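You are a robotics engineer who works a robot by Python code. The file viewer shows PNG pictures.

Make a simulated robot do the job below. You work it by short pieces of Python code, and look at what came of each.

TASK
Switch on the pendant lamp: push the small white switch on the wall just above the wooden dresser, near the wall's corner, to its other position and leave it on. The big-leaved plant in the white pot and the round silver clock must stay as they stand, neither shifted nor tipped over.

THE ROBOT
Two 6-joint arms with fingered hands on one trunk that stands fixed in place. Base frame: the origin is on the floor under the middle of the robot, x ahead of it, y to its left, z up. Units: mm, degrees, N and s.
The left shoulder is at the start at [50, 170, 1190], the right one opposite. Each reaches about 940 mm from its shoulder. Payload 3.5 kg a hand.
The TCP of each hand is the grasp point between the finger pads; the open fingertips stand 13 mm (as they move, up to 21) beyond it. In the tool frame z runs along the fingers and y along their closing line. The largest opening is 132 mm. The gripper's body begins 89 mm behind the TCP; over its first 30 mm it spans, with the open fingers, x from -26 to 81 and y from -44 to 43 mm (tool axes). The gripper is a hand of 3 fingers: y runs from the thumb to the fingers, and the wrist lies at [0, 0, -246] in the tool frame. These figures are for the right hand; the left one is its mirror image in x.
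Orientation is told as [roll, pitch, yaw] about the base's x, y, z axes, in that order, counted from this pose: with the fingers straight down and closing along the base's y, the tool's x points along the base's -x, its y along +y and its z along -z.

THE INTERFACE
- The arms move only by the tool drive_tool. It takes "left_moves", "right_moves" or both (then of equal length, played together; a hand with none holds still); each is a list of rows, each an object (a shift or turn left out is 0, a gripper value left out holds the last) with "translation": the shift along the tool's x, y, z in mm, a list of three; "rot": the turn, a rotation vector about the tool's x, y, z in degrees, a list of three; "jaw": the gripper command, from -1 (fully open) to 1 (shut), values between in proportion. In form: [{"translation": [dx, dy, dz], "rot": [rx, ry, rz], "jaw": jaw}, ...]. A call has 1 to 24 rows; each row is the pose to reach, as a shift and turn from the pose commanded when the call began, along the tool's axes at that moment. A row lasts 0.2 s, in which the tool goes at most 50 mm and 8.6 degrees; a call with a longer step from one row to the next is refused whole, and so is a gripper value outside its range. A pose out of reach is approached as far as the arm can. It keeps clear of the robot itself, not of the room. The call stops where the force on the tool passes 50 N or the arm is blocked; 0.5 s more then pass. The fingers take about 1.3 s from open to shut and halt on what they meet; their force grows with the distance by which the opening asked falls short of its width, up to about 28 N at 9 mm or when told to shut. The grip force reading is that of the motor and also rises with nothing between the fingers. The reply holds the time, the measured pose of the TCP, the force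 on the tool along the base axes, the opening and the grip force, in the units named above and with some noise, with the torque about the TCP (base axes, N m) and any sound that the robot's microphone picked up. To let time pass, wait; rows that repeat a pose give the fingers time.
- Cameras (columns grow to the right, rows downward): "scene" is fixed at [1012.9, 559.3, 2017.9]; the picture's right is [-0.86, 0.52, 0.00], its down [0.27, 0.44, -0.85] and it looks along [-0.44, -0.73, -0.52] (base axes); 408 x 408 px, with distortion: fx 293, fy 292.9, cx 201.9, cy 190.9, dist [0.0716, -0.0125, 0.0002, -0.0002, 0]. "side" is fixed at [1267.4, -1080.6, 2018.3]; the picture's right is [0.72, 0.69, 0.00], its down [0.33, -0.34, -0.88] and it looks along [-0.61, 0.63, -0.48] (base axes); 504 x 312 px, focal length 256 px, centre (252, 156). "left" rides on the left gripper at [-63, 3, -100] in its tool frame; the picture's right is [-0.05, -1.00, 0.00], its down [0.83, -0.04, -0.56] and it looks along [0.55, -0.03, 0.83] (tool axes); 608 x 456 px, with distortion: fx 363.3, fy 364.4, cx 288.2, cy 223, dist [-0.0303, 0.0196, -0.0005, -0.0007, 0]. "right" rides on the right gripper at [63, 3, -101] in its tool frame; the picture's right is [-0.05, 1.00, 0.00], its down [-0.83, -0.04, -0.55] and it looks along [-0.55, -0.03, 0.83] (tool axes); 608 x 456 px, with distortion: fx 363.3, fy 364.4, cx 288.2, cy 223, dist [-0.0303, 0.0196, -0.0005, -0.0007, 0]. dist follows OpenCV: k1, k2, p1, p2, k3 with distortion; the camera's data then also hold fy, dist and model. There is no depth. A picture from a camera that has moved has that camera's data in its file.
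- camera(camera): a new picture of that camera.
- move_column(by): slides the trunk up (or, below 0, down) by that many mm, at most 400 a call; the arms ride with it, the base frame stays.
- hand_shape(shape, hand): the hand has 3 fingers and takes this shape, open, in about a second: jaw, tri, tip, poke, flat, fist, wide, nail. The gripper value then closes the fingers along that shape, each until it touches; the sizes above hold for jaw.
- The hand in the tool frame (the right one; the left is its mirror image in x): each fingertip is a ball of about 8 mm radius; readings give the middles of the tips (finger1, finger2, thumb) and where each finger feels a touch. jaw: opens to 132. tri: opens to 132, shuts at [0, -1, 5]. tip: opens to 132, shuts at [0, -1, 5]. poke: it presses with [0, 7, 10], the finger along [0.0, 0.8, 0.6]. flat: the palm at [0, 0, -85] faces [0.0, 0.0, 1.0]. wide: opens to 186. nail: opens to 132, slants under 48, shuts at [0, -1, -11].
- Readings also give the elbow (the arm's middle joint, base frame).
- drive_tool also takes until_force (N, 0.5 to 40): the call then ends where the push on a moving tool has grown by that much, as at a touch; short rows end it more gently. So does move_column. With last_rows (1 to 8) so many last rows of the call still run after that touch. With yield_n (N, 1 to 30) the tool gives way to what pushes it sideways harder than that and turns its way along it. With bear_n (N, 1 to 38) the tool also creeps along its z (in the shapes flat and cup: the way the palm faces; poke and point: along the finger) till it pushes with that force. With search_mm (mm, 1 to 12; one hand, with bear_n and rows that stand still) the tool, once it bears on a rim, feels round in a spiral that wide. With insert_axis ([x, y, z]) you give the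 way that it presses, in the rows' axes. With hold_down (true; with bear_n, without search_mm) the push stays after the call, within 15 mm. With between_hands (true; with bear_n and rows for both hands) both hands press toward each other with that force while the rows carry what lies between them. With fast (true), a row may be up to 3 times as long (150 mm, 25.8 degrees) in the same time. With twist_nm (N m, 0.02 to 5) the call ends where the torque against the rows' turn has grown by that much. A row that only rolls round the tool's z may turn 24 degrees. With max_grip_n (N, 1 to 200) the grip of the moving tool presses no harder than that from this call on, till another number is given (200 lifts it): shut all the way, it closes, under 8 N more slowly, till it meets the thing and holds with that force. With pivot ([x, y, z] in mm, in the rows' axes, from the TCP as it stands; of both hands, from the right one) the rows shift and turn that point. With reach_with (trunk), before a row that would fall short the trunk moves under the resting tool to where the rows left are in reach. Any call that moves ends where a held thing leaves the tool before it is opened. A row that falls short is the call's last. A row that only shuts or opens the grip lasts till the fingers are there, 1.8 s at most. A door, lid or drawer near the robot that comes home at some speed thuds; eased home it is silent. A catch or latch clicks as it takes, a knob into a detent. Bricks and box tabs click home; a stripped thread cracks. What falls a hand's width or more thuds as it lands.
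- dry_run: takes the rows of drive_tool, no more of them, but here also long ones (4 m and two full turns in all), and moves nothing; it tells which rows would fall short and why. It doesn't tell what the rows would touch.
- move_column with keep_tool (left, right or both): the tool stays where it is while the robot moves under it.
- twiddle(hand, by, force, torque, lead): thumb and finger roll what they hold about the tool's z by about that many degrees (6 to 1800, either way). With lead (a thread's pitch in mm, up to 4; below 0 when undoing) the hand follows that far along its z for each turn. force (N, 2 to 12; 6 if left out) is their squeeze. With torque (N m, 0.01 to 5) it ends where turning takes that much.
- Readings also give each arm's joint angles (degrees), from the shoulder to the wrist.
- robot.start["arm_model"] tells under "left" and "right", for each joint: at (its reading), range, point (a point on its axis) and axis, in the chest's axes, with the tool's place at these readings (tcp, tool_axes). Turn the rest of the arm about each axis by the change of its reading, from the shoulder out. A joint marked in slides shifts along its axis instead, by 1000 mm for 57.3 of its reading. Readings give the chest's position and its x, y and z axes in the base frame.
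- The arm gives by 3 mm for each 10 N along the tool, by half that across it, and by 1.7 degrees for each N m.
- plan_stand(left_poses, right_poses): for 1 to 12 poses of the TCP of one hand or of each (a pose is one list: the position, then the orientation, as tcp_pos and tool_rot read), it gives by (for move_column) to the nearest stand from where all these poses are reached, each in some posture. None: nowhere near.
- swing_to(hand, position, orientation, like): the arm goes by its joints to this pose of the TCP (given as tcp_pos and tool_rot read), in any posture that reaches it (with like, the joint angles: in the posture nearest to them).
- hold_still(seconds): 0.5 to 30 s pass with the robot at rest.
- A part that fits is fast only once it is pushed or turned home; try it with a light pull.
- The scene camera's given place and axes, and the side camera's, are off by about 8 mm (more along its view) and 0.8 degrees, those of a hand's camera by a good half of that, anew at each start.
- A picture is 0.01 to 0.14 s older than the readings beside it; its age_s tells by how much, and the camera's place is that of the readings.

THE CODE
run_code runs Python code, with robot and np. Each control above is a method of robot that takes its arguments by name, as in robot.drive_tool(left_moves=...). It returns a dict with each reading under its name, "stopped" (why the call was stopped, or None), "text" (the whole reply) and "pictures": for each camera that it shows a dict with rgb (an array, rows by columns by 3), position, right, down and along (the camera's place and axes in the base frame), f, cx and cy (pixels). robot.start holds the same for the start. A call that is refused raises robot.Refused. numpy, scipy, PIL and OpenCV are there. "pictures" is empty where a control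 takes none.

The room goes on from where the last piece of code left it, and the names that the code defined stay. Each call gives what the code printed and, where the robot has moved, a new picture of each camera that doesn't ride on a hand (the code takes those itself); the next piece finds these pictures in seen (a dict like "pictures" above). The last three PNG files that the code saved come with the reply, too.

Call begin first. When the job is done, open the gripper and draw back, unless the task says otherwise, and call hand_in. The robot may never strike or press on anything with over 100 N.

Request:
begin()

```text
The code runs in /workdir/runs/start0.
time: 0.0
left_tcp_pos: [682.9, 169.5, 1119.2]
left_tool_rot: [0.0, 0.0, 0.0]
left_ft_force: [0.4, 0.1, 0.5]
left_wrist_torque: [0.02, 0.01, 0.0]
left_gripper_width: 132.0
left_grip_force: 0.1
left_shape: jaw
left_fingertips: [[-12.2, 73.6, 4.6], [12.1, 73.3, 5.2], [0.6, -74.5, 4.2]]
left_joint angles: [0.0, 105.4, 0.0, 13.5, 0.0, -105.3, 90.0]
left_elbow: [586.4, 169.2, 1338.1]
right_tcp_pos: [663.5, -12.9, 1220.9]
right_tool_rot: [-0.2, -0.1, 0.0]
right_ft_force: [0.2, -1.2, 0.6]
right_wrist_torque: [0.0, 0.0, -0.01]
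right_gripper_width: 132.0
right_grip_force: 0.0
right_shape: jaw
right_fingertips: [[11.9, 74.0, 4.8], [-11.9, 73.9, 5.2], [0.4, -75.5, 4.1]]
right_joint angles: [-14.4, 113.5, 0.0, 15.4, -0.2, -113.4, -75.6]
right_elbow: [571.8, -33.8, 1423.3]
trunk travel left (down, up): [-675.0, 35.0]
chest position: [2.3, -0.1, 1193.2]
chest axes: [[1.0, 0.0, -0.0012], [0.0, 1.0, -0.0002], [0.0012, 0.0002, 1.0]]
at 0 s; pictures: scene, side
```

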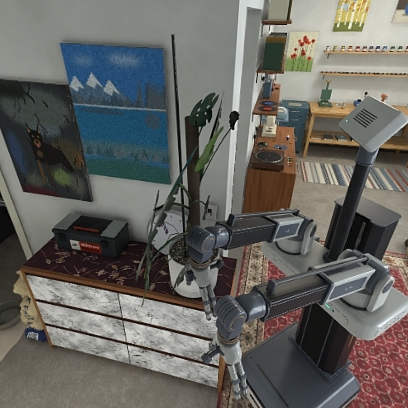

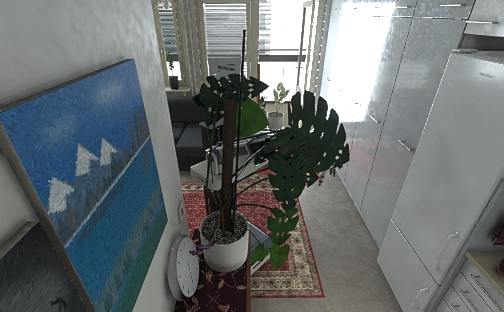

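```python
from PIL import Image
import cv2, json
def save(p,name,s=1,crop=None):
    a=p['rgb'] if isinstance(p,dict) else p
    im=Image.fromarray(np.asarray(a).astype(np.uint8))
    if crop: im=im.crop(crop)
    im=im.resize((int(im.width*s),int(im.height*s)),Image.LANCZOS); im.save(name)
st=robot.start
print(st.keys())
print(st['arm_model'])
P=st['pictures']
for k in P: print(k,{a:b for a,b in P[k].items() if a!='rgb'})
save(P['scene'],'sc.png',3); save(P['side'],'si.png',3)
```

```text
dict_keys(['stopped', 'text', 'time', 'left_tcp_pos', 'left_tool_rot', 'left_ft_force', 'left_wrist_torque', 'left_gripper_width', 'left_grip_force', 'left_shape', 'left_fingertips', 'left_joint angles', 'left_elbow', 'right_tcp_pos', 'right_tool_rot', 'right_ft_force', 'right_wrist_torque', 'right_gripper_width', 'right_grip_force', 'right_shape', 'right_fingertips', 'right_joint angles', 'right_elbow', 'trunk travel left (down, up)', 'chest position', 'chest axes', 'pictures', 'arm_model'])
{'left': {'at': [0.0, 105.36, 0.0, 13.49, -0.01, -105.32, 90.0], 'range': [[-107.0, 107.0], [38.0, 138.0], [0.0, 0.0], [0.0, 16.0], [-164.0, 164.0], [-115.0, 115.0], [-172.0, 172.0]], 'point': [[48.7, 169.8, -133.2], [48.6, 169.8, -3.2], [337.8, 169.7, 76.7], [584.0, 169.7, 144.6], [584.0, 169.7, 144.6], [680.4, 169.7, 171.3], [680.5, 169.7, 106.3]], 'axis': [[-0.0012, -0.0002, 1.0], [-0.0001, -1.0, -0.0002], [0.0, 0.0, 0.0], [0.9639, -0.0001, 0.2661], [-0.9639, 0.0001, -0.2661], [0.0, -1.0, -0.0004], [-0.002, -0.0004, 1.0]], 'slides': [False, False, False, True, False, False, False], 'tcp': [680.9, 169.8, -75.1], 'tool_axes': [[-1.0, 0.0, -0.002], [0.0, 1.0, 0.0004], [0.002, 0.0004, -1.0]]}, 'right': {'at': [-14.4, 113.47, 0.0, 15.4, -0.19, -113.37, -75.64], 'range': [[-107.0, 107.0], [38.0, 138.0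], [0.0, 0.0], [0.0, 16.0], [-164.0, 164.0], [-115.0, 115.0], [-172.0, 172.0]], 'point': [[48.7, -170.2, -133.2], [48.6, -170.2, -3.2], [315.0, -101.8, 116.6], [571.3, -36.0, 231.9], [571.3, -36.0, 231.9], [660.1, -13.2, 271.8], [660.4, -13.3, 206.8]], 'axis': [[0.0012, 0.0002, -1.0], [0.2487, -0.9686, 0.0001], [0.0, 0.0, 0.0], [0.888, 0.2281, 0.3993], [0.888, 0.2281, 0.3993], [0.2474, -0.9689, 0.0032], [0.0037, -0.0024, -1.0]], 'slides': [False, False, False, True, False, False, False], 'tcp': [661.0, -13.7, 25.5], 'tool_axes': [[-1.0, 0.0005, -0.0037], [0.0005, 1.0, -0.0024], [0.0037, -0.0024, -1.0]]}}
scene {'position': array([1012.9,  559.3, 2017.9]), 'right': array([-0.8557,  0.5174,  0.    ]), 'down': array([ 0.2688,  0.4446, -0.8545]), 'along': array([-0.4421, -0.7312, -0.5195]), 'f': 293.0, 'cx': 201.9, 'cy': 190.9, 'fy': 292.9, 'dist': array([ 0.0716, -0.0125,  0.0002, -0.0002,  0.    ]), 'model': 'radial', 'age_s': 0.069}
right {'position': array([ 601.9,   -9.8, 1321.3]), 'right': array([ 0.0523,  0.9986, -0.0023]), 'down': array([ 0.831 , -0.0422,  0.5547]), 'along': array([ 0.5538, -0.0308, -0.832 ]), 'f': 363.3, 'cx': 288.2, 'cy': 223.0, 'fy': 364.4, 'dist': array([-0.0303,  0.0196, -0.0005, -0.0007,  0.    ]), 'model': 'radial', 'age_s': 0.033}
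left {'position': array([ 746.7,  171.3, 1218.4]), 'right': array([ 0.0527, -0.9986, -0.0022]), 'down': array([-0.8307, -0.045 ,  0.5549]), 'along': array([-0.5543, -0.0274, -0.8319]), 'f': 363.3, 'cx': 288.2, 'cy': 223.0, 'fy': 364.4, 'dist': array([-0.0303,  0.0196, -0.0005, -0.0007,  0.    ]), 'model': 'radial', 'age_s': 0.03}
side {'position': array([ 1267.4, -1080.6,  2018.3]), 'right': array([0.7199, 0.694 , 0.    ]), 'down': array([ 0.3326, -0.345 , -0.8777]), 'along': array([-0.6091,  0.6319, -0.4793]), 'f': 255.9, 'cx': 252.0, 'cy': 156.0, 'age_s': 0.05}
at 0 s; pictures: sc.png, si.png
```

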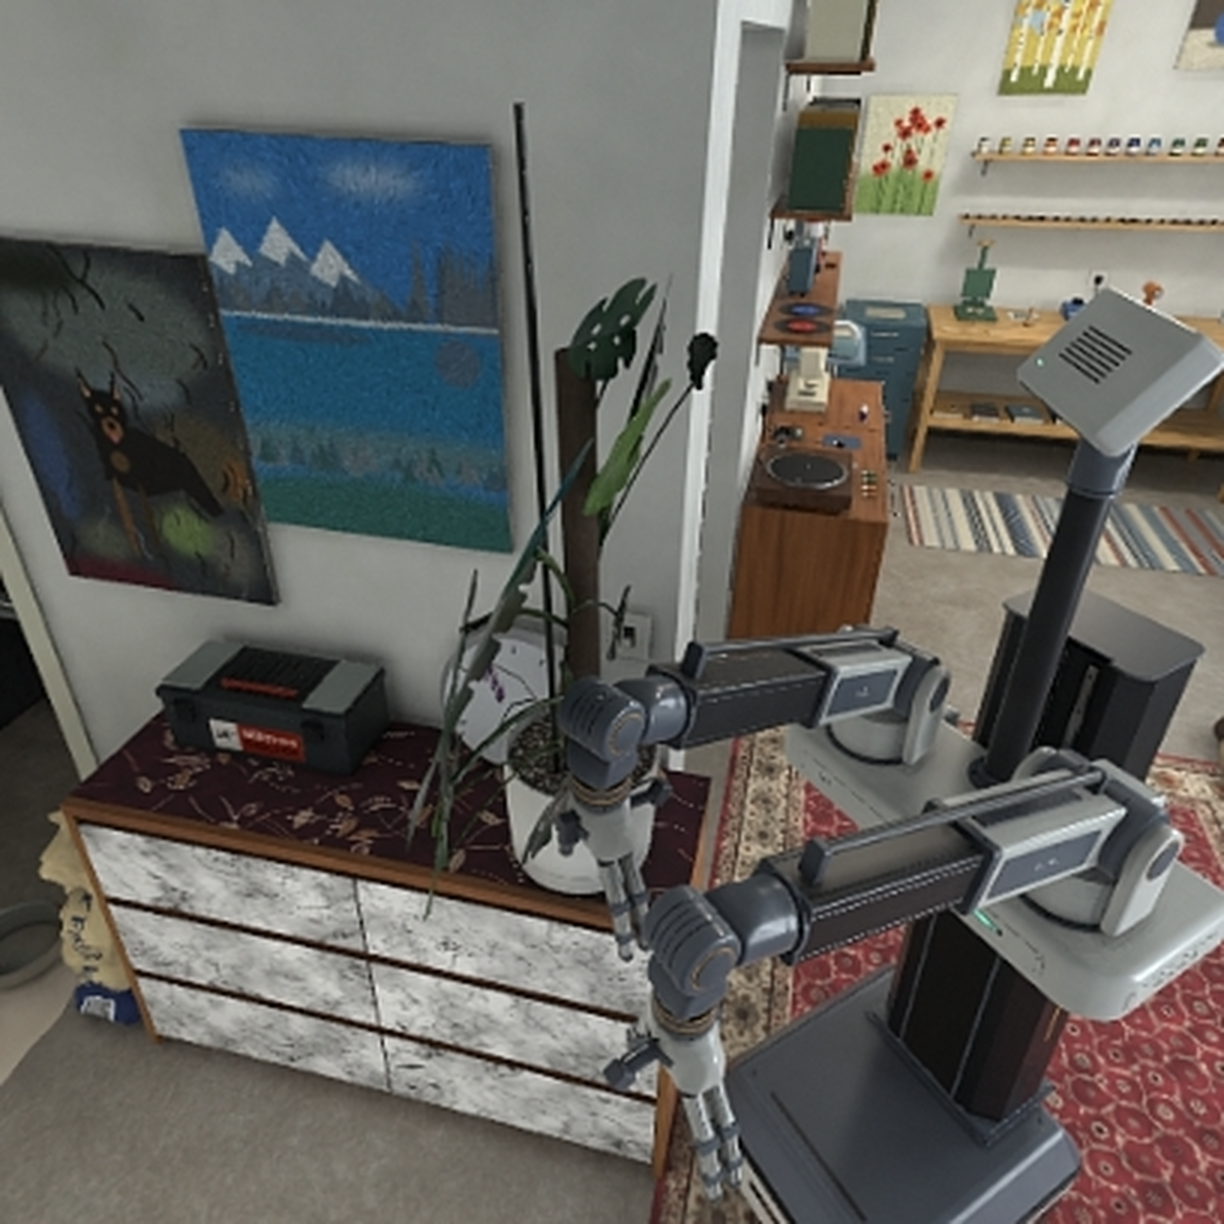

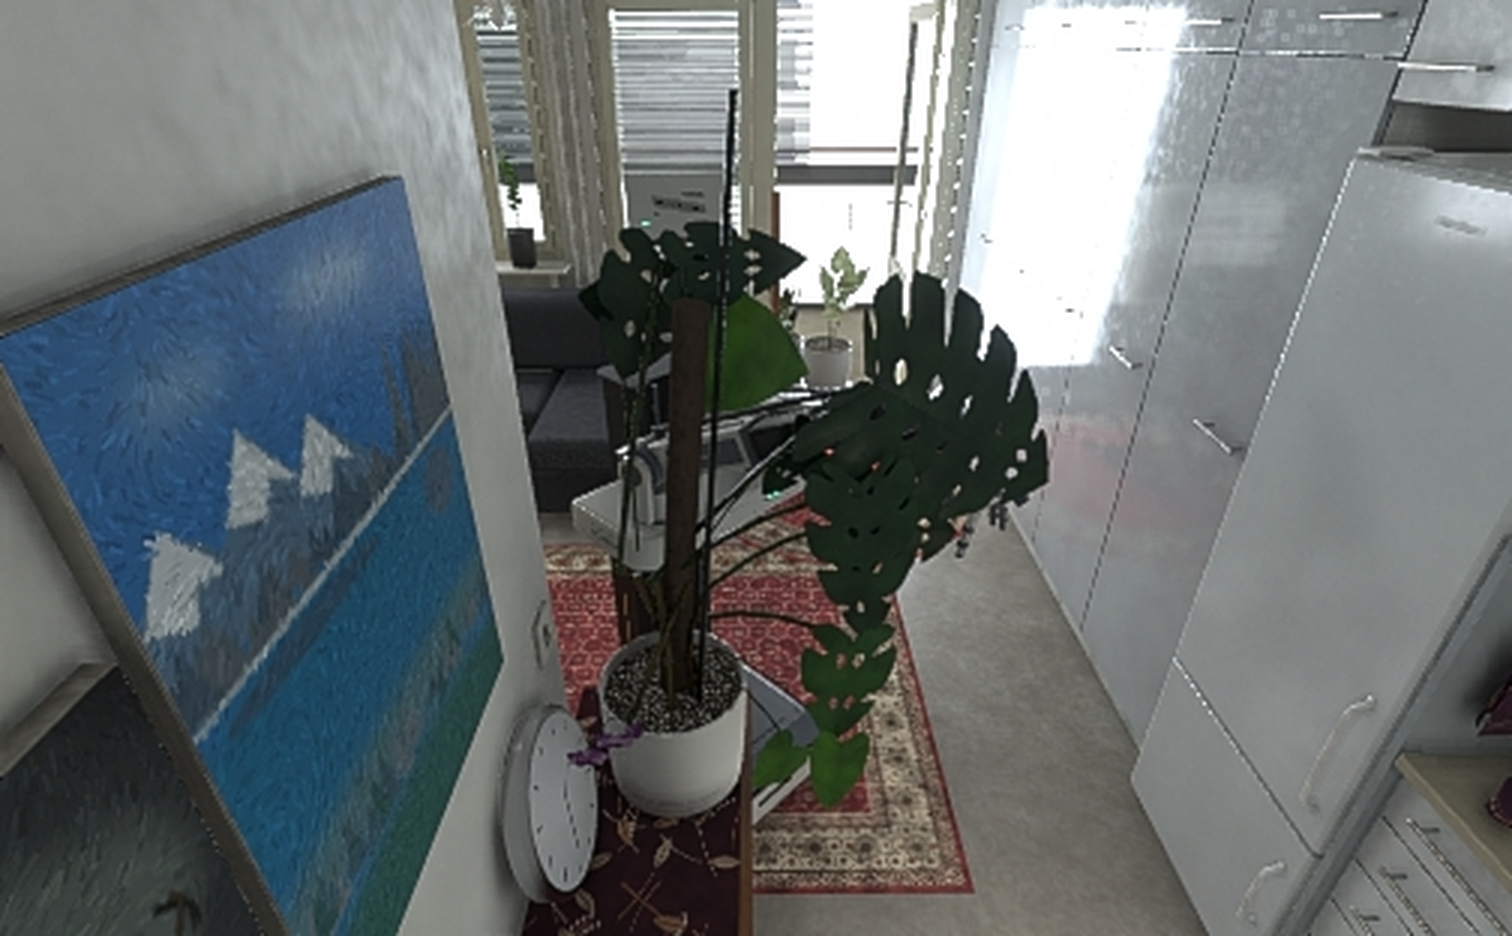

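```python
from scipy.spatial.transform import Rotation as Rot
np.set_printoptions(precision=1,suppress=True,linewidth=160)
def ray(c,u,v):
    K=np.array([[c['f'],0,c['cx']],[0,c.get('fy',c['f']),c['cy']],[0,0,1.]])
    d=np.array(c.get('dist',np.zeros(5)),float)
    x,y=cv2.undistortPoints(np.array([[[u,v]]],float),K,d)[0,0]
    r=x*np.array(c['right'])+y*np.array(c['down'])+np.array(c['along'])
    return np.array(c['position'],float),r/np.linalg.norm(r)
def tri(*obs):
    A=np.zeros((3,3));b=np.zeros(3);L=[]
    for c,u,v in obs:
        o,d=ray(c,u,v);M=np.eye(3)-np.outer(d,d);A+=M;b+=M@o;L.append((o,M))
    p=np.linalg.solve(A,b)
    return p,np.array([np.linalg.norm(M@(p-o)) for o,M in L])
def proj(c,p):
    K=np.array([[c['f'],0,c['cx']],[0,c.get('fy',c['f']),c['cy']],[0,0,1.]])
    d=np.array(c.get('dist',np.zeros(5)),float)
    q=np.atleast_2d(p)-c['position'];q=np.stack([q@c['right'],q@c['down'],q@c['along']],1)
    return cv2.projectPoints(q.astype(float),np.zeros(3),np.zeros(3),K,d)[0][:,0]
def onpl(c,u,v,n,k):
    o,d=ray(c,u,v);n=np.array(n,float);return o+d*(k-o@n)/(d@n)
S,D=P['scene'],P['side']
for n,a,b in [('switch',(630,634),(543,632)),('stick top',(518,103),(733,90)),('pole top',(575,350),(690,303)),('paint TR',(490,143),(402,178)),('paint BR',(511,552),(503,662)),('paint TL',(180,129),(0,338)),('pot',(582,752),(672,682))]:
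    print(n,tri((S,a[0]/3,a[1]/3),(D,b[0]/3,b[1]/3)))
save(S,'a.png',10,(160,170,260,270)); save(D,'b.png',8,(150,170,280,300))
save(P['right'],'c.png',1.5)
```

```text
switch (array([ 262.3, -571.9, 1080.7]), array([21.9, 21.9]))
stick top (array([ 551.9, -375.9, 1964. ]), array([11.8, 11.8]))
pole top (array([ 479.4, -388.7, 1695.7]), array([13.2, 13.2]))
paint TR (array([ 424.5, -730.1, 1890.5]), array([11., 11.]))
paint BR (array([ 428.3, -726.1, 1225.2]), array([15.8, 15.8]))
paint TL (array([  774.9, -1077.6,  1889.5]), array([10., 10.]))
pot (array([ 446.7, -429.7,  986.3]), array([21.7, 21.7]))
at 0 s; pictures: a.png, b.png, c.png
```

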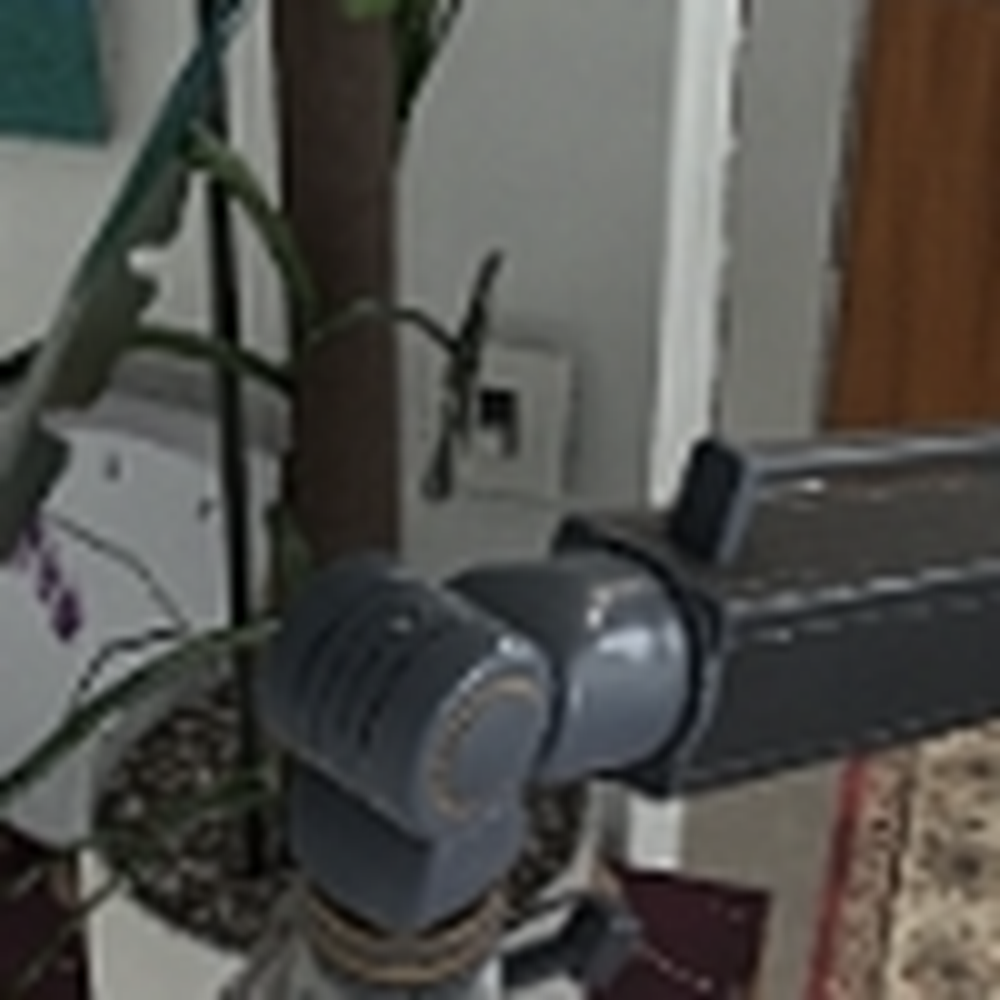

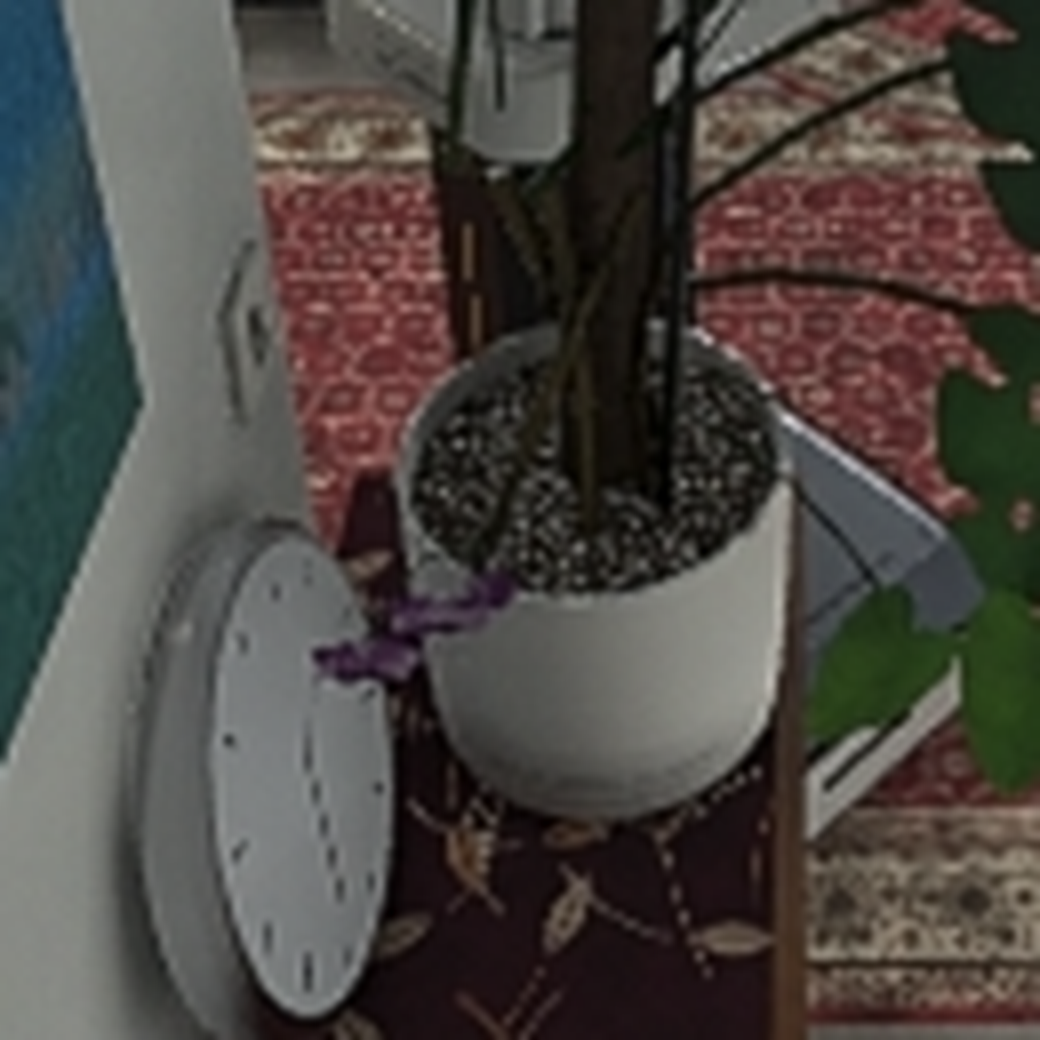

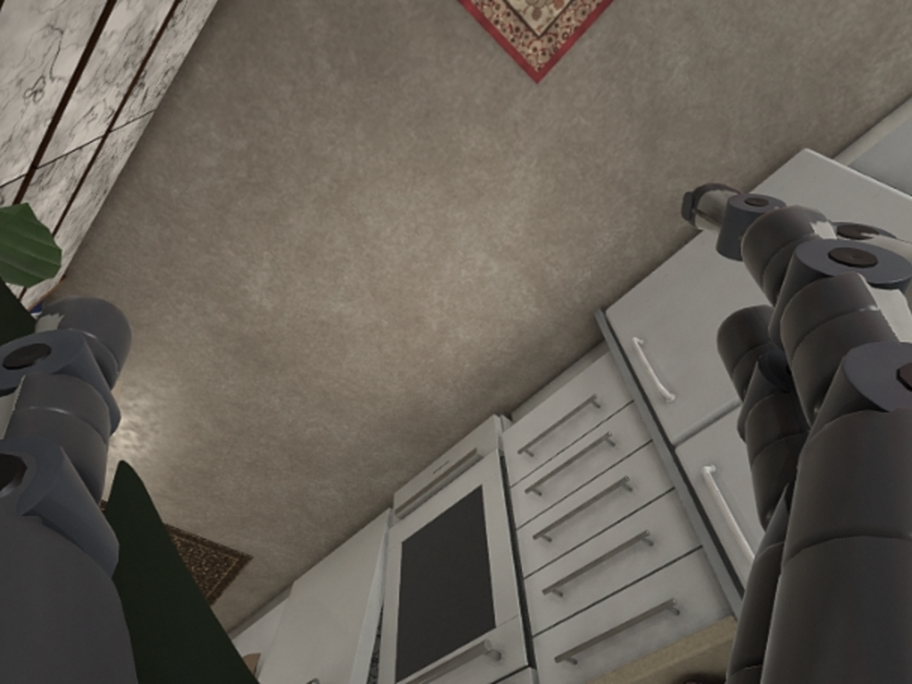

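```python
R0=np.diag([-1.,1,-1])
def rpy2R(r): return Rot.from_euler('xyz',r,degrees=True).as_matrix()@R0
def R2rpy(R): return Rot.from_matrix(R@R0.T).as_euler('xyz',degrees=True)
AM=st['arm_model']
last=st
def fk(h,q,rd=None,dz=0,full=False):
    rd=rd or last; m=AM[h]
    T=np.eye(4); pts=[]
    for i in range(7):
        ax=np.array(m['axis'][i],float);p=np.array(m['point'][i],float);d=q[i]-m['at'][i]
        pts.append(T[:3,:3]@p+T[:3,3])
        M=np.eye(4)
        if np.linalg.norm(ax)>0:
            ax/=np.linalg.norm(ax)
            if m['slides'][i]: M[:3,3]=ax*d*1000/57.3
            else:
                R=Rot.from_rotvec(ax*np.radians(d)).as_matrix();M[:3,:3]=R;M[:3,3]=p-R@p
        T=T@M
    C=np.array(rd['chest axes']).T;c=np.array(rd['chest position'])+[0,0,dz]
    p=C@(T[:3,:3]@np.array(m['tcp'])+T[:3,3])+c
    R=Rot.from_matrix(C@T[:3,:3]@np.array(m['tool_axes']).T).as_matrix()
    if full: return p,R,[C@x+c for x in pts]
    return p,R
from scipy.optimize import least_squares
def ik(h,p,R,q0=None,dz=0):
    q0=np.array(q0 if q0 is not None else last[h+'_joint angles'],float)
    idx=[0,1,3,4,5,6];rg=np.array(AM[h]['range'])[idx]
    def f(x):
        q=q0.copy();q[idx]=x;a,B=fk(h,q,dz=dz)
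        return np.r_[a-p,Rot.from_matrix(B@R.T).as_rotvec()*300]
    s=least_squares(f,np.clip(q0[idx],rg[:,0]+1e-3,rg[:,1]-1e-3),bounds=(rg[:,0],rg[:,1]))
    q=q0.copy();q[idx]=s.x
    return q,np.linalg.norm(s.fun)
def pose(h): return np.array(last[h+'_tcp_pos']),rpy2R(last[h+'_tool_rot'])
def rows_for(h,poses,jaw=None):
    p0,Rr=pose(h);out=[]
    for p,R in poses:
        r={'translation':[float(x) for x in Rr.T@(p-p0)],'rot':[float(x) for x in Rot.from_matrix(Rr.T@R).as_rotvec(degrees=True)]}
        if jaw is not None:r['jaw']=jaw
        out.append(r)
    return out
def show(h,r=None):
    r=r or last
    print('t',r['time'],'stop',r['stopped'],h,np.array(r[h+'_tcp_pos']),np.array(r[h+'_tool_rot']),'F',r[h+'_ft_force'],'q',r[h+'_joint angles'],'chest z',r['chest position'][2])
def drive(h,poses,**kw):
    global last
    last=robot.drive_tool(**{h+'_moves':rows_for(h,poses)},**kw);show(h);return last
def jpath(h,q1,smm=30,sdeg=6):
    q0=np.array(last[h+'_joint angles'],float);q1=np.array(q1,float)
    for n in range(1,300):
        ps=[fk(h,q0+(q1-q0)*i/n) for i in range(n+1)]
        if all(np.linalg.norm(a[0]-b[0])<=smm and np.degrees(Rot.from_matrix(a[1].T@b[1]).magnitude())<=sdeg for a,b in zip(ps,ps[1:])): return ps[1:]
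def jmove(h,q1,smm=30,sdeg=6,**kw):
    ps=jpath(h,q1,smm,sdeg)
    for i in range(0,len(ps),24):
        r=drive(h,ps[i:i+24],**kw)
        if r['stopped']: print(r['text']);break
    return last
CAM={'left':(np.array([-63,3,-100.]),np.array([0.555,-0.03,0.831])),'right':(np.array([63,3,-101.]),np.array([-0.555,-0.03,0.831]))}
def toolR(z,x):
    z=np.array(z,float);z/=np.linalg.norm(z);x=np.array(x,float);x=x-z*(x@z);x/=np.linalg.norm(x)
    return np.stack([x,np.cross(z,x),z],1)
for h in('left','right'):
    p,R=fk(h,st[h+'_joint angles']);print(p,R2rpy(R))
N=np.array([.7071,.7071,0]);T_=np.array([.7071,-.7071,0])
def nt(p): return np.array([p@N,p@T_,p[2]])
for nm,uv in [('corner',(676,660)),('corner',(700,200)),('frame',(690,640)),('plate tr',(652,614)),('plate br',(650,660))]:
    print(nm,nt(onpl(S,uv[0]/3,uv[1]/3,N,-230)))
d=np.array([-.4,-.92,0]);z=d*np.cos(np.radians(40))+np.array([0,0,-np.sin(np.radians(40))])
R=toolR(z,[0,0,1]);w=np.array([580,370,1380.]);p=w+246*R[:,2]
q,e=ik('left',p,R);print(q,e,p,R@CAM['left'][1])
for a in jpath('left',q)[::3]:print(a[0],R2rpy(a[1]))
```

```text
[ 683.4  169.6 1117.7] [ 0.  -0.1 -0. ]
[ 663.2  -13.9 1218.2] [-0.2 -0.1 -0.1]
corner [-230.   513.1 1002.8]
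corner [-230.   514.  1814.6]
frame [-230.   488.7 1053.8]
plate tr [-230.   562.4 1100.6]
plate br [-230.   563.4  993.6]
[  18.9  107.2    0.     6.4   50.9 -115.   165.2] 116.16935838941717 [ 504.8  197.  1222.2] [-0.4 -0.9 -0.1]
[ 673.6  169.4 1117.3] [-3.   0.6  5. ]
[ 644.5  167.  1119.9] [-11.1   5.3  19.3]
[ 616.3  163.1 1128.4] [-17.1  13.1  32.3]
[ 588.6  158.8 1142.1] [-20.5  23.   44. ]
[ 561.1  154.9 1160.2] [-20.7  34.1  55.3]
[ 533.3  152.  1182. ] [-16.8  45.5  67.5]
at 0 s; pictures: none, as the robot has not moved
```

```python
d=np.array([-.15,-.99,0]);z=d*np.cos(np.radians(42))+np.array([0,0,-np.sin(np.radians(42))])
R=toolR(z,[0,0,1]);w=np.array([540,330,1330.]);p=w+246*R[:,2]
q,e=ik('left',p,R);print(q,e,p,R@CAM['left'][1])
R2=toolR(z,[0,0,-1]);print(ik('left',p,R2))
for a in jpath('left',q)[::3]:print(a[0],R2rpy(a[1]))
```

```text
[  17.8  104.4    0.     5.6   49.7 -115.   172. ] 27.711417505569905 [ 512.6  149.1 1165.5] [-0.1 -1.  -0.1]
(array([  17.5,  104.7,    0. ,    5.6,   49.8, -115. ,   -6.3]), np.float64(26.700625625867424))
[ 673.1  169.  1115.2] [-2.8  0.7  5.1]
[ 642.6  165.3 1111.5] [-10.    5.7  19.7]
[ 612.9  160.1 1113.3] [-14.9  13.5  33.2]
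[ 584.   154.1 1120.1] [-16.9  23.2  46. ]
[ 555.7  148.1 1131.5] [-15.3  33.9  59. ]
[ 527.8  142.8 1146.9] [-8.9 44.3 73.9]
at 0 s; pictures: none, as the robot has not moved
```

```python
q=np.array([16,102,0,5.6,50,-104,165.])
p,R=fk('left',q);print(p,R@CAM['left'][1])
jmove('left',q)
def cam(h,name=None,s=2,rot=0):
    r=robot.camera(camera=h);c=r['pictures'][h]
    if name:
        a=np.rot90(c['rgb'],rot) if rot else c['rgb']
        save(a,name,s)
    return c
L1=cam('left','l1.png')
print({a:b for a,b in L1.items() if a!='rgb'})
```

```text
[ 562.8  126.  1134.9] [-0.  -1.  -0.1]
t 4.3 stop None left [ 560.7  126.  1135.1] [-20.3  45.2  70.5] F [-0.7, 0.5, -0.4] q [16.1, 101.8, 0.0, 5.5, 49.9, -103.7, 164.7] chest z 1193.2
{'position': array([ 563.3,  243.6, 1154.9]), 'right': array([ 1. , -0. ,  0.2]), 'down': array([-0.2, -0.1,  1. ]), 'along': array([-0. , -1. , -0.1]), 'f': 363.3, 'cx': 288.2, 'cy': 223.0, 'fy': 364.4, 'dist': array([-0.,  0., -0., -0.,  0.]), 'model': 'radial', 'age_s': 0.034}
at 4 s; pictures: scene, side, l1.png
```

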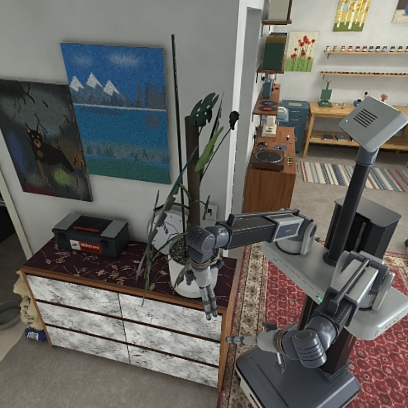

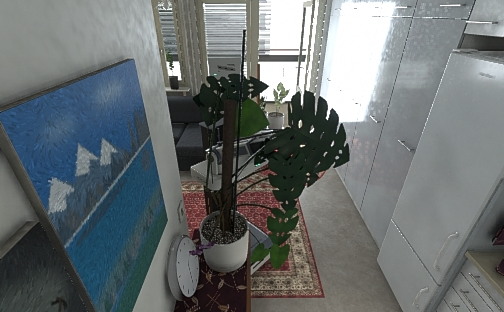

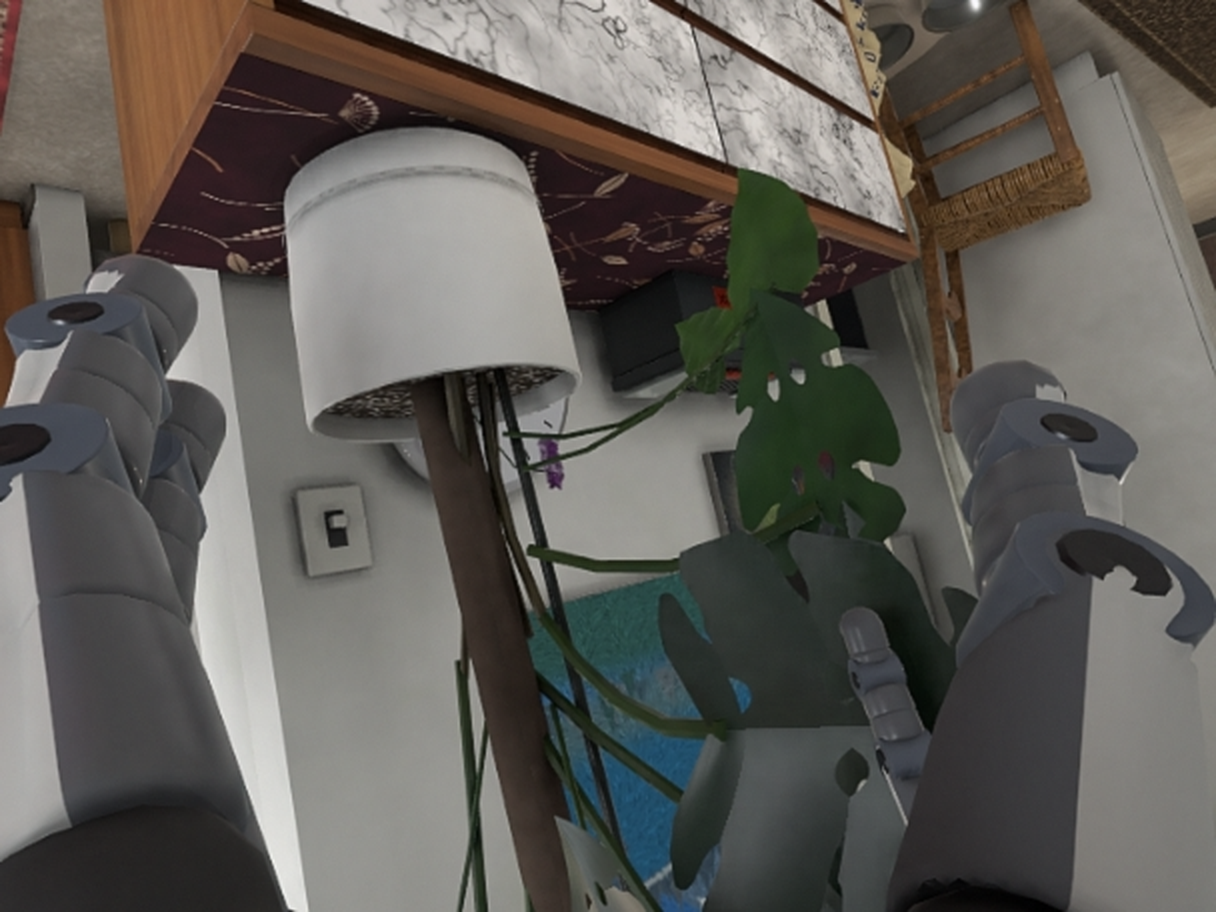

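```python
save(np.rot90(L1['rgb'][230:300,130:205],2),'a.png',12)
print('switch',[nt(tri((L1,337/2,528/2),(S,209.6,211.4))[0])],tri((L1,337/2,528/2),(S,209.6,211.4)),tri((L1,337/2,528/2),(D,181.8,211.5)))
print('leaf',tri((L1,590/2,870/2),(S,620/3,615/3)))
for nm,uv in [('dresser front corner',(250,55))]:
    print(nm,onpl(L1,uv[0]/2,uv[1]/2,[0,0,1],790))
q=np.array([16,106,0,3,60,-85,165.])
p,R=fk('left',q);print(p,R@CAM['left'][1])
```

```text
switch [array([-211.5,  597.2, 1064. ])] (array([ 272.7, -571.9, 1064. ]), array([5.3, 5.3])) (array([ 256.7, -573.4, 1076.7]), array([15., 15.]))
leaf (array([ 500.6, -264.1, 1358.3]), array([7.6, 7.6]))
dresser front corner [ 400.9 -181.   790. ]
[ 598.1  105.8 1208.2] [ 0.2 -1.   0. ]
at 4 s; pictures: a.png
```

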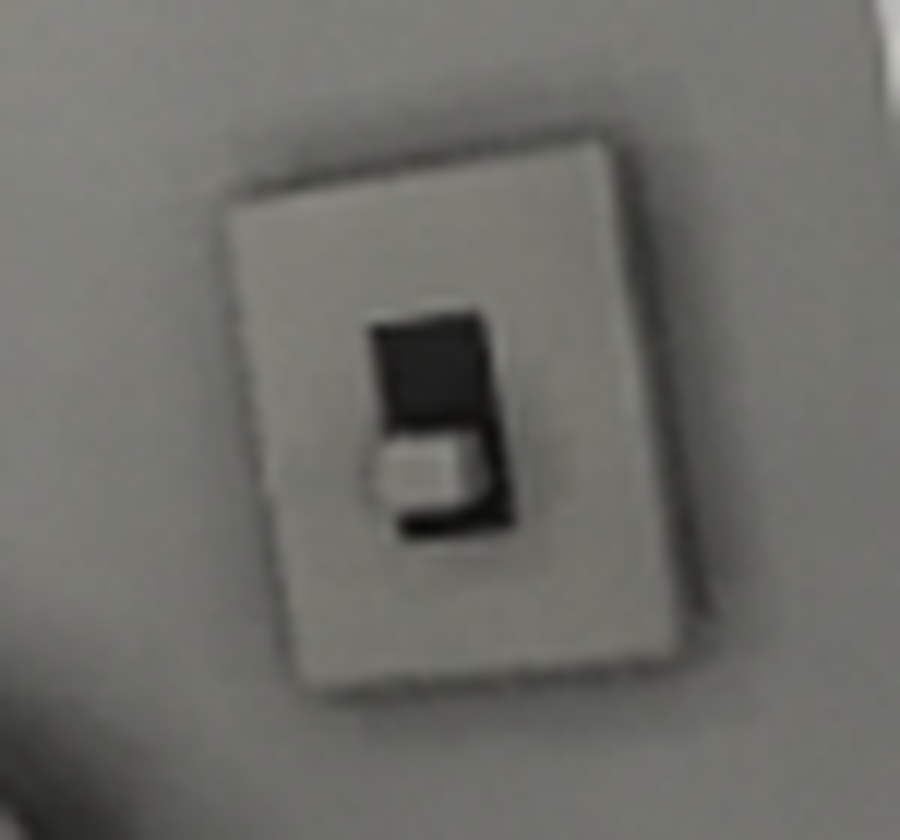

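```python
jmove('left',[24,100,0,6.5,50,-104,165.])
q=np.array([-14.4,113.5,0,4,0,-113.4,-75.6]);print(fk('right',q)[0])
jmove('right',q)
last=robot.hand_shape(shape='poke',hand='right');print(last['text'])
L2=cam('left','l2.png',2,2)
R1=cam('right','r1.png',1.5)
```

```text
t 5.4 stop None left [ 576.4  203.9 1121.1] [-17.6  46.4  80.3] F [-1.1, -0.2, 0.2] q [23.9, 99.7, 0.0, 6.5, 50.0, -103.9, 164.7] chest z 1193.3
[ 486.1  -58.2 1139.1]
t 7.9 stop None right [ 484.9  -59.1 1138.3] [-0.1 -0.2  0. ] F [-0.3, -0.4, -0.7] q [-14.3, 113.2, 0.0, 3.8, -0.2, -113.0, -75.7] chest z 1193.2
time: 9.5
left_tcp_pos: [576.1, 202.9, 1122.7]
left_tool_rot: [-17.6, 46.4, 80.2]
left_ft_force: [-0.8, -0.5, -0.5]
left_wrist_torque: [0.04, 0.02, 0.0]
left_gripper_width: 132.0
left_grip_force: 0.0
left_shape: jaw
left_fingertips: [[-12.2, 73.6, 4.6], [12.1, 73.3, 5.2], [0.6, -74.5, 4.2]]
left_joint angles: [23.8, 100.0, 0.0, 6.5, 49.9, -104.0, 165.0]
left_elbow: [440.2, 342.2, 1265.0]
right_tcp_pos: [484.9, -59.1, 1138.4]
right_tool_rot: [-0.1, -0.2, 0.0]
right_ft_force: [-0.7, 0.2, -0.2]
right_wrist_torque: [-0.02, -0.02, -0.02]
right_gripper_width: 0.2
right_grip_force: 0.1
right_shape: poke
right_fingertips: [[11.5, 15.2, -19.0], [-11.3, 15.0, -19.0], [-0.3, 27.6, -14.0]]
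right_joint angles: [-14.3, 113.2, 0.0, 3.8, -0.2, -113.0, -75.7]
right_elbow: [395.5, -80.0, 1342.1]
trunk travel left (down, up): [-675.0, 35.0]
chest position: [1.9, 0.1, 1193.3]
chest axes: [[1.0, 0.0, -0.0008], [0.0, 1.0, -0.0004], [0.0008, 0.0004, 1.0]]
at 10 s; pictures: scene, side, l2.png, r1.png
```

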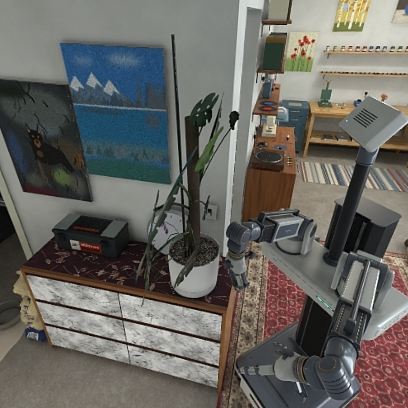

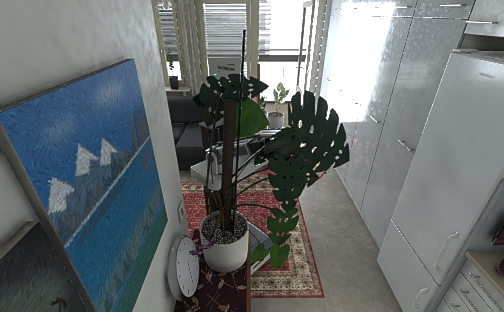

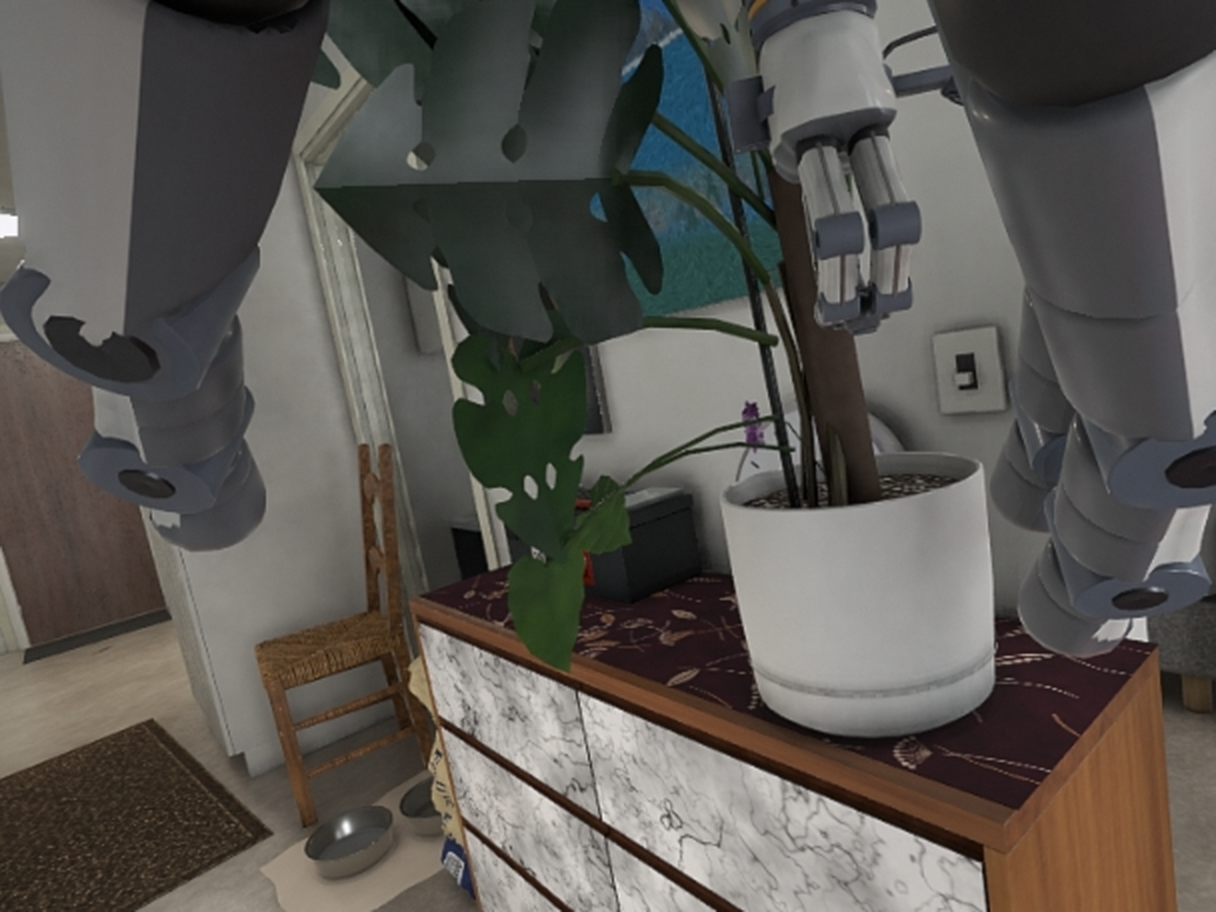

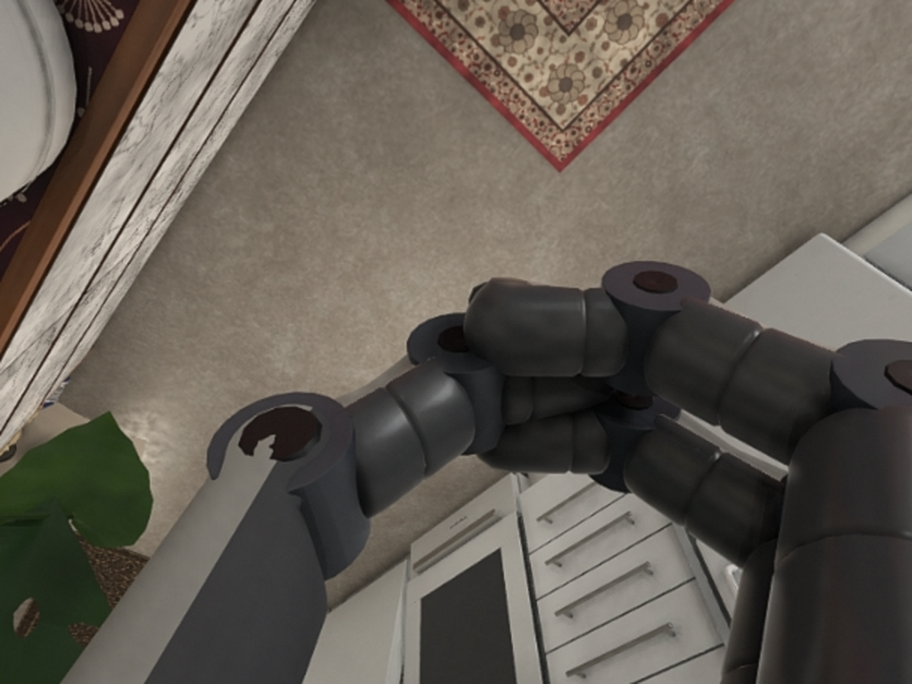

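```python
last=robot.hold_still(seconds=1);print(last['right_fingertips'],last['right_gripper_width'])
def u2(x,y): return (607.5-x/2+0.0-0.25,455.5-y/2-0.25)   # rotated 2x picture -> raw pixel
def u1(x,y): return (x/2-0.25,y/2-0.25)
for nm,a,b,s in [('plate TR',(308,576),(996,325),(217.3,204.5)),('plate BR',(296,489),(1005,410),(216.3,220)),('dresser corner',(249,54),(1019,808),None),('dresser back',(137,252),(1152,645),None)]:
    obs=[(L1,*u1(*a)),(L2,*u2(*b))]
    if s: obs.append((S,*s))
    p,e=tri(*obs);print(nm,p,nt(p),e)
save(seen['scene'],'a.png',8,(150,180,270,320))
R1=cam('right','r1.png',1.5)
```

```text
[[11.8, 15.1, -20.4], [-11.9, 15.4, -19.9], [-0.2, 27.1, -15.6]] 0.2
plate TR [ 236.6 -548.4 1112. ] [-220.5  555.1 1112. ] [1.3 5.  6.3]
plate BR [ 242.7 -539.1 1015.6] [-209.6  552.8 1015.6] [2.4 7.6 9.9]
dresser corner [ 371.8 -242.9  735.9] [ 91.2 434.6 735.9] [4.4 4.4]
dresser back [ 165.4 -416.4  773.7] [-177.5  411.4  773.7] [3.5 3.5]
at 11 s; pictures: scene, side, a.png, r1.png
```

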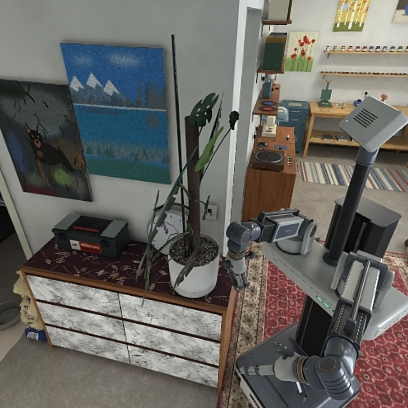

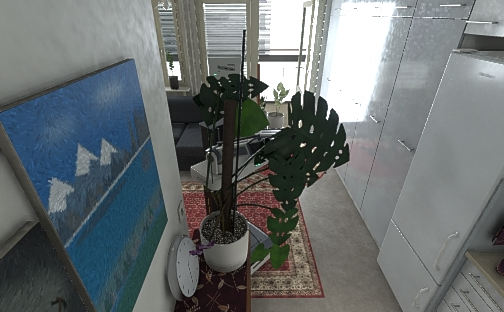

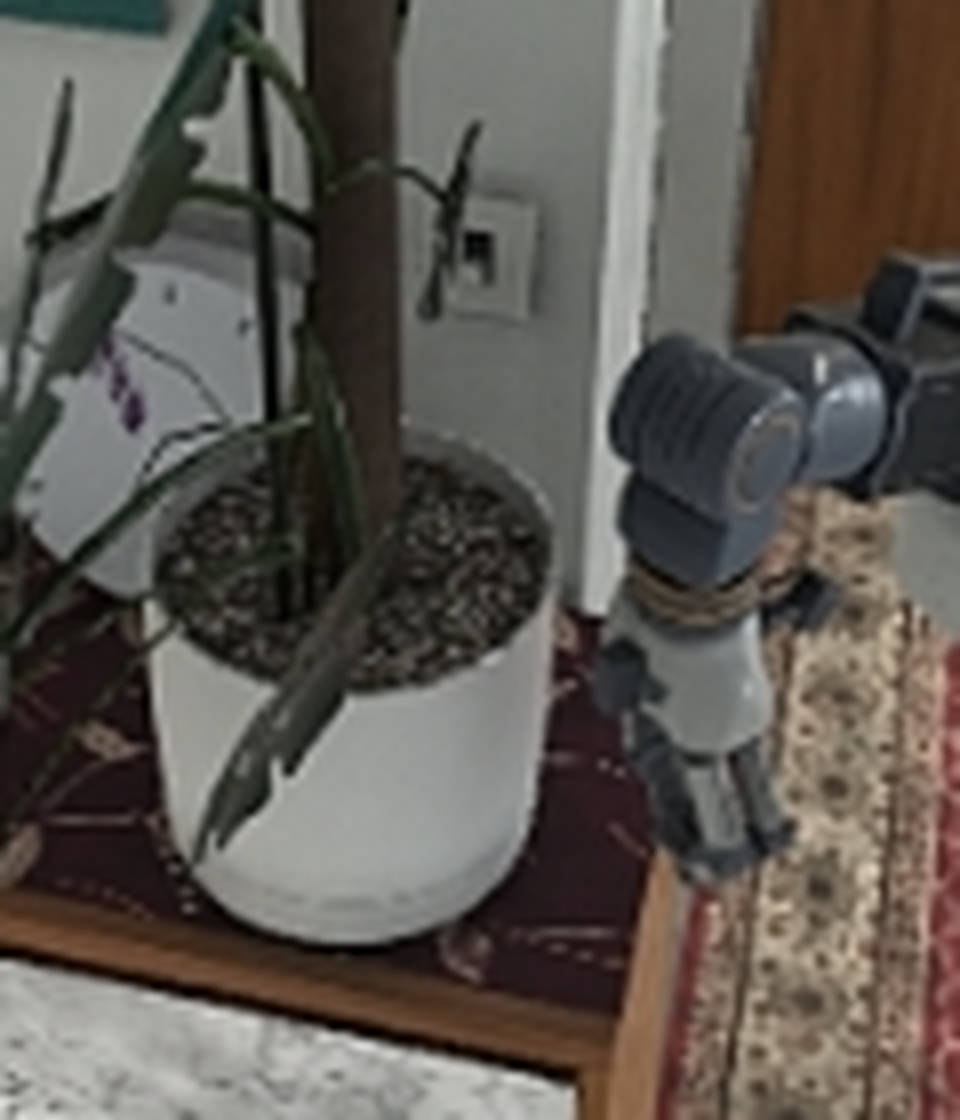

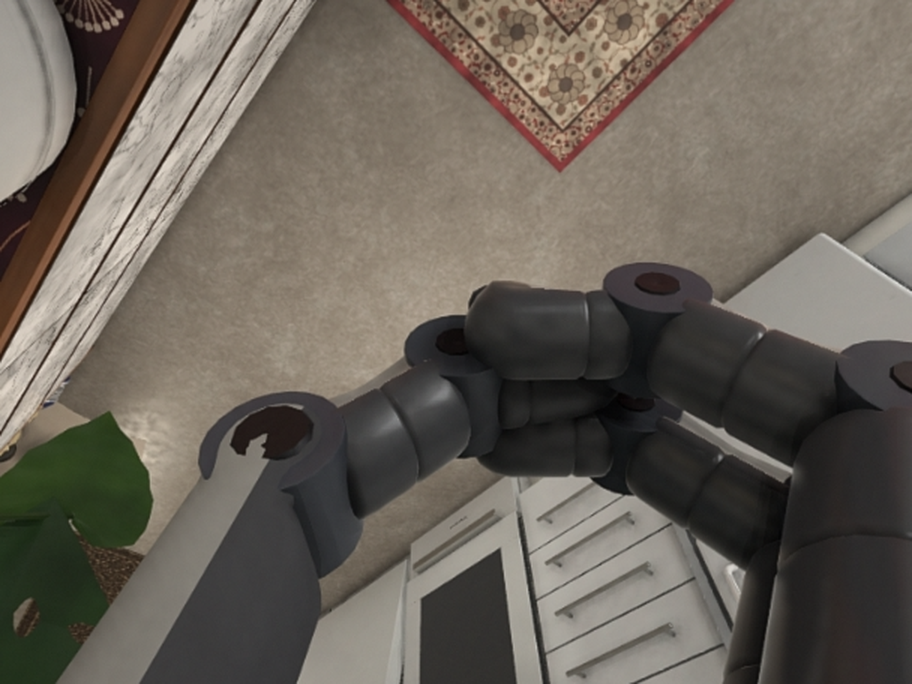

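```python
for s in ['jaw','flat','poke']:
    last=robot.hand_shape(shape=s,hand='right');print(s,last['right_fingertips'],last['right_gripper_width'],last['stopped'])
last=robot.hold_still(seconds=1);print(last['right_fingertips'])
R1=cam('right','r1.png',1.5)
L3=cam('left');save(np.rot90(L3['rgb'],2),'a.png',4,(340,0,520,200))
```

```text
jaw [[11.4, 69.6, 6.1], [-12.2, 68.9, 5.8], [1.0, -71.9, 6.0]] 129.6 None
flat [[12.1, 24.8, 16.4], [-11.4, 24.3, 16.1], [-0.7, 23.3, 1.6]] 0.0 None
poke [[12.3, 16.5, -17.7], [-12.1, 15.8, -18.3], [0.1, 28.1, -14.2]] 0.0 None
[[12.2, 15.2, -20.3], [-11.2, 15.2, -19.9], [0.4, 26.9, -16.0]]
at 14 s; pictures: scene, side, r1.png, a.png
```

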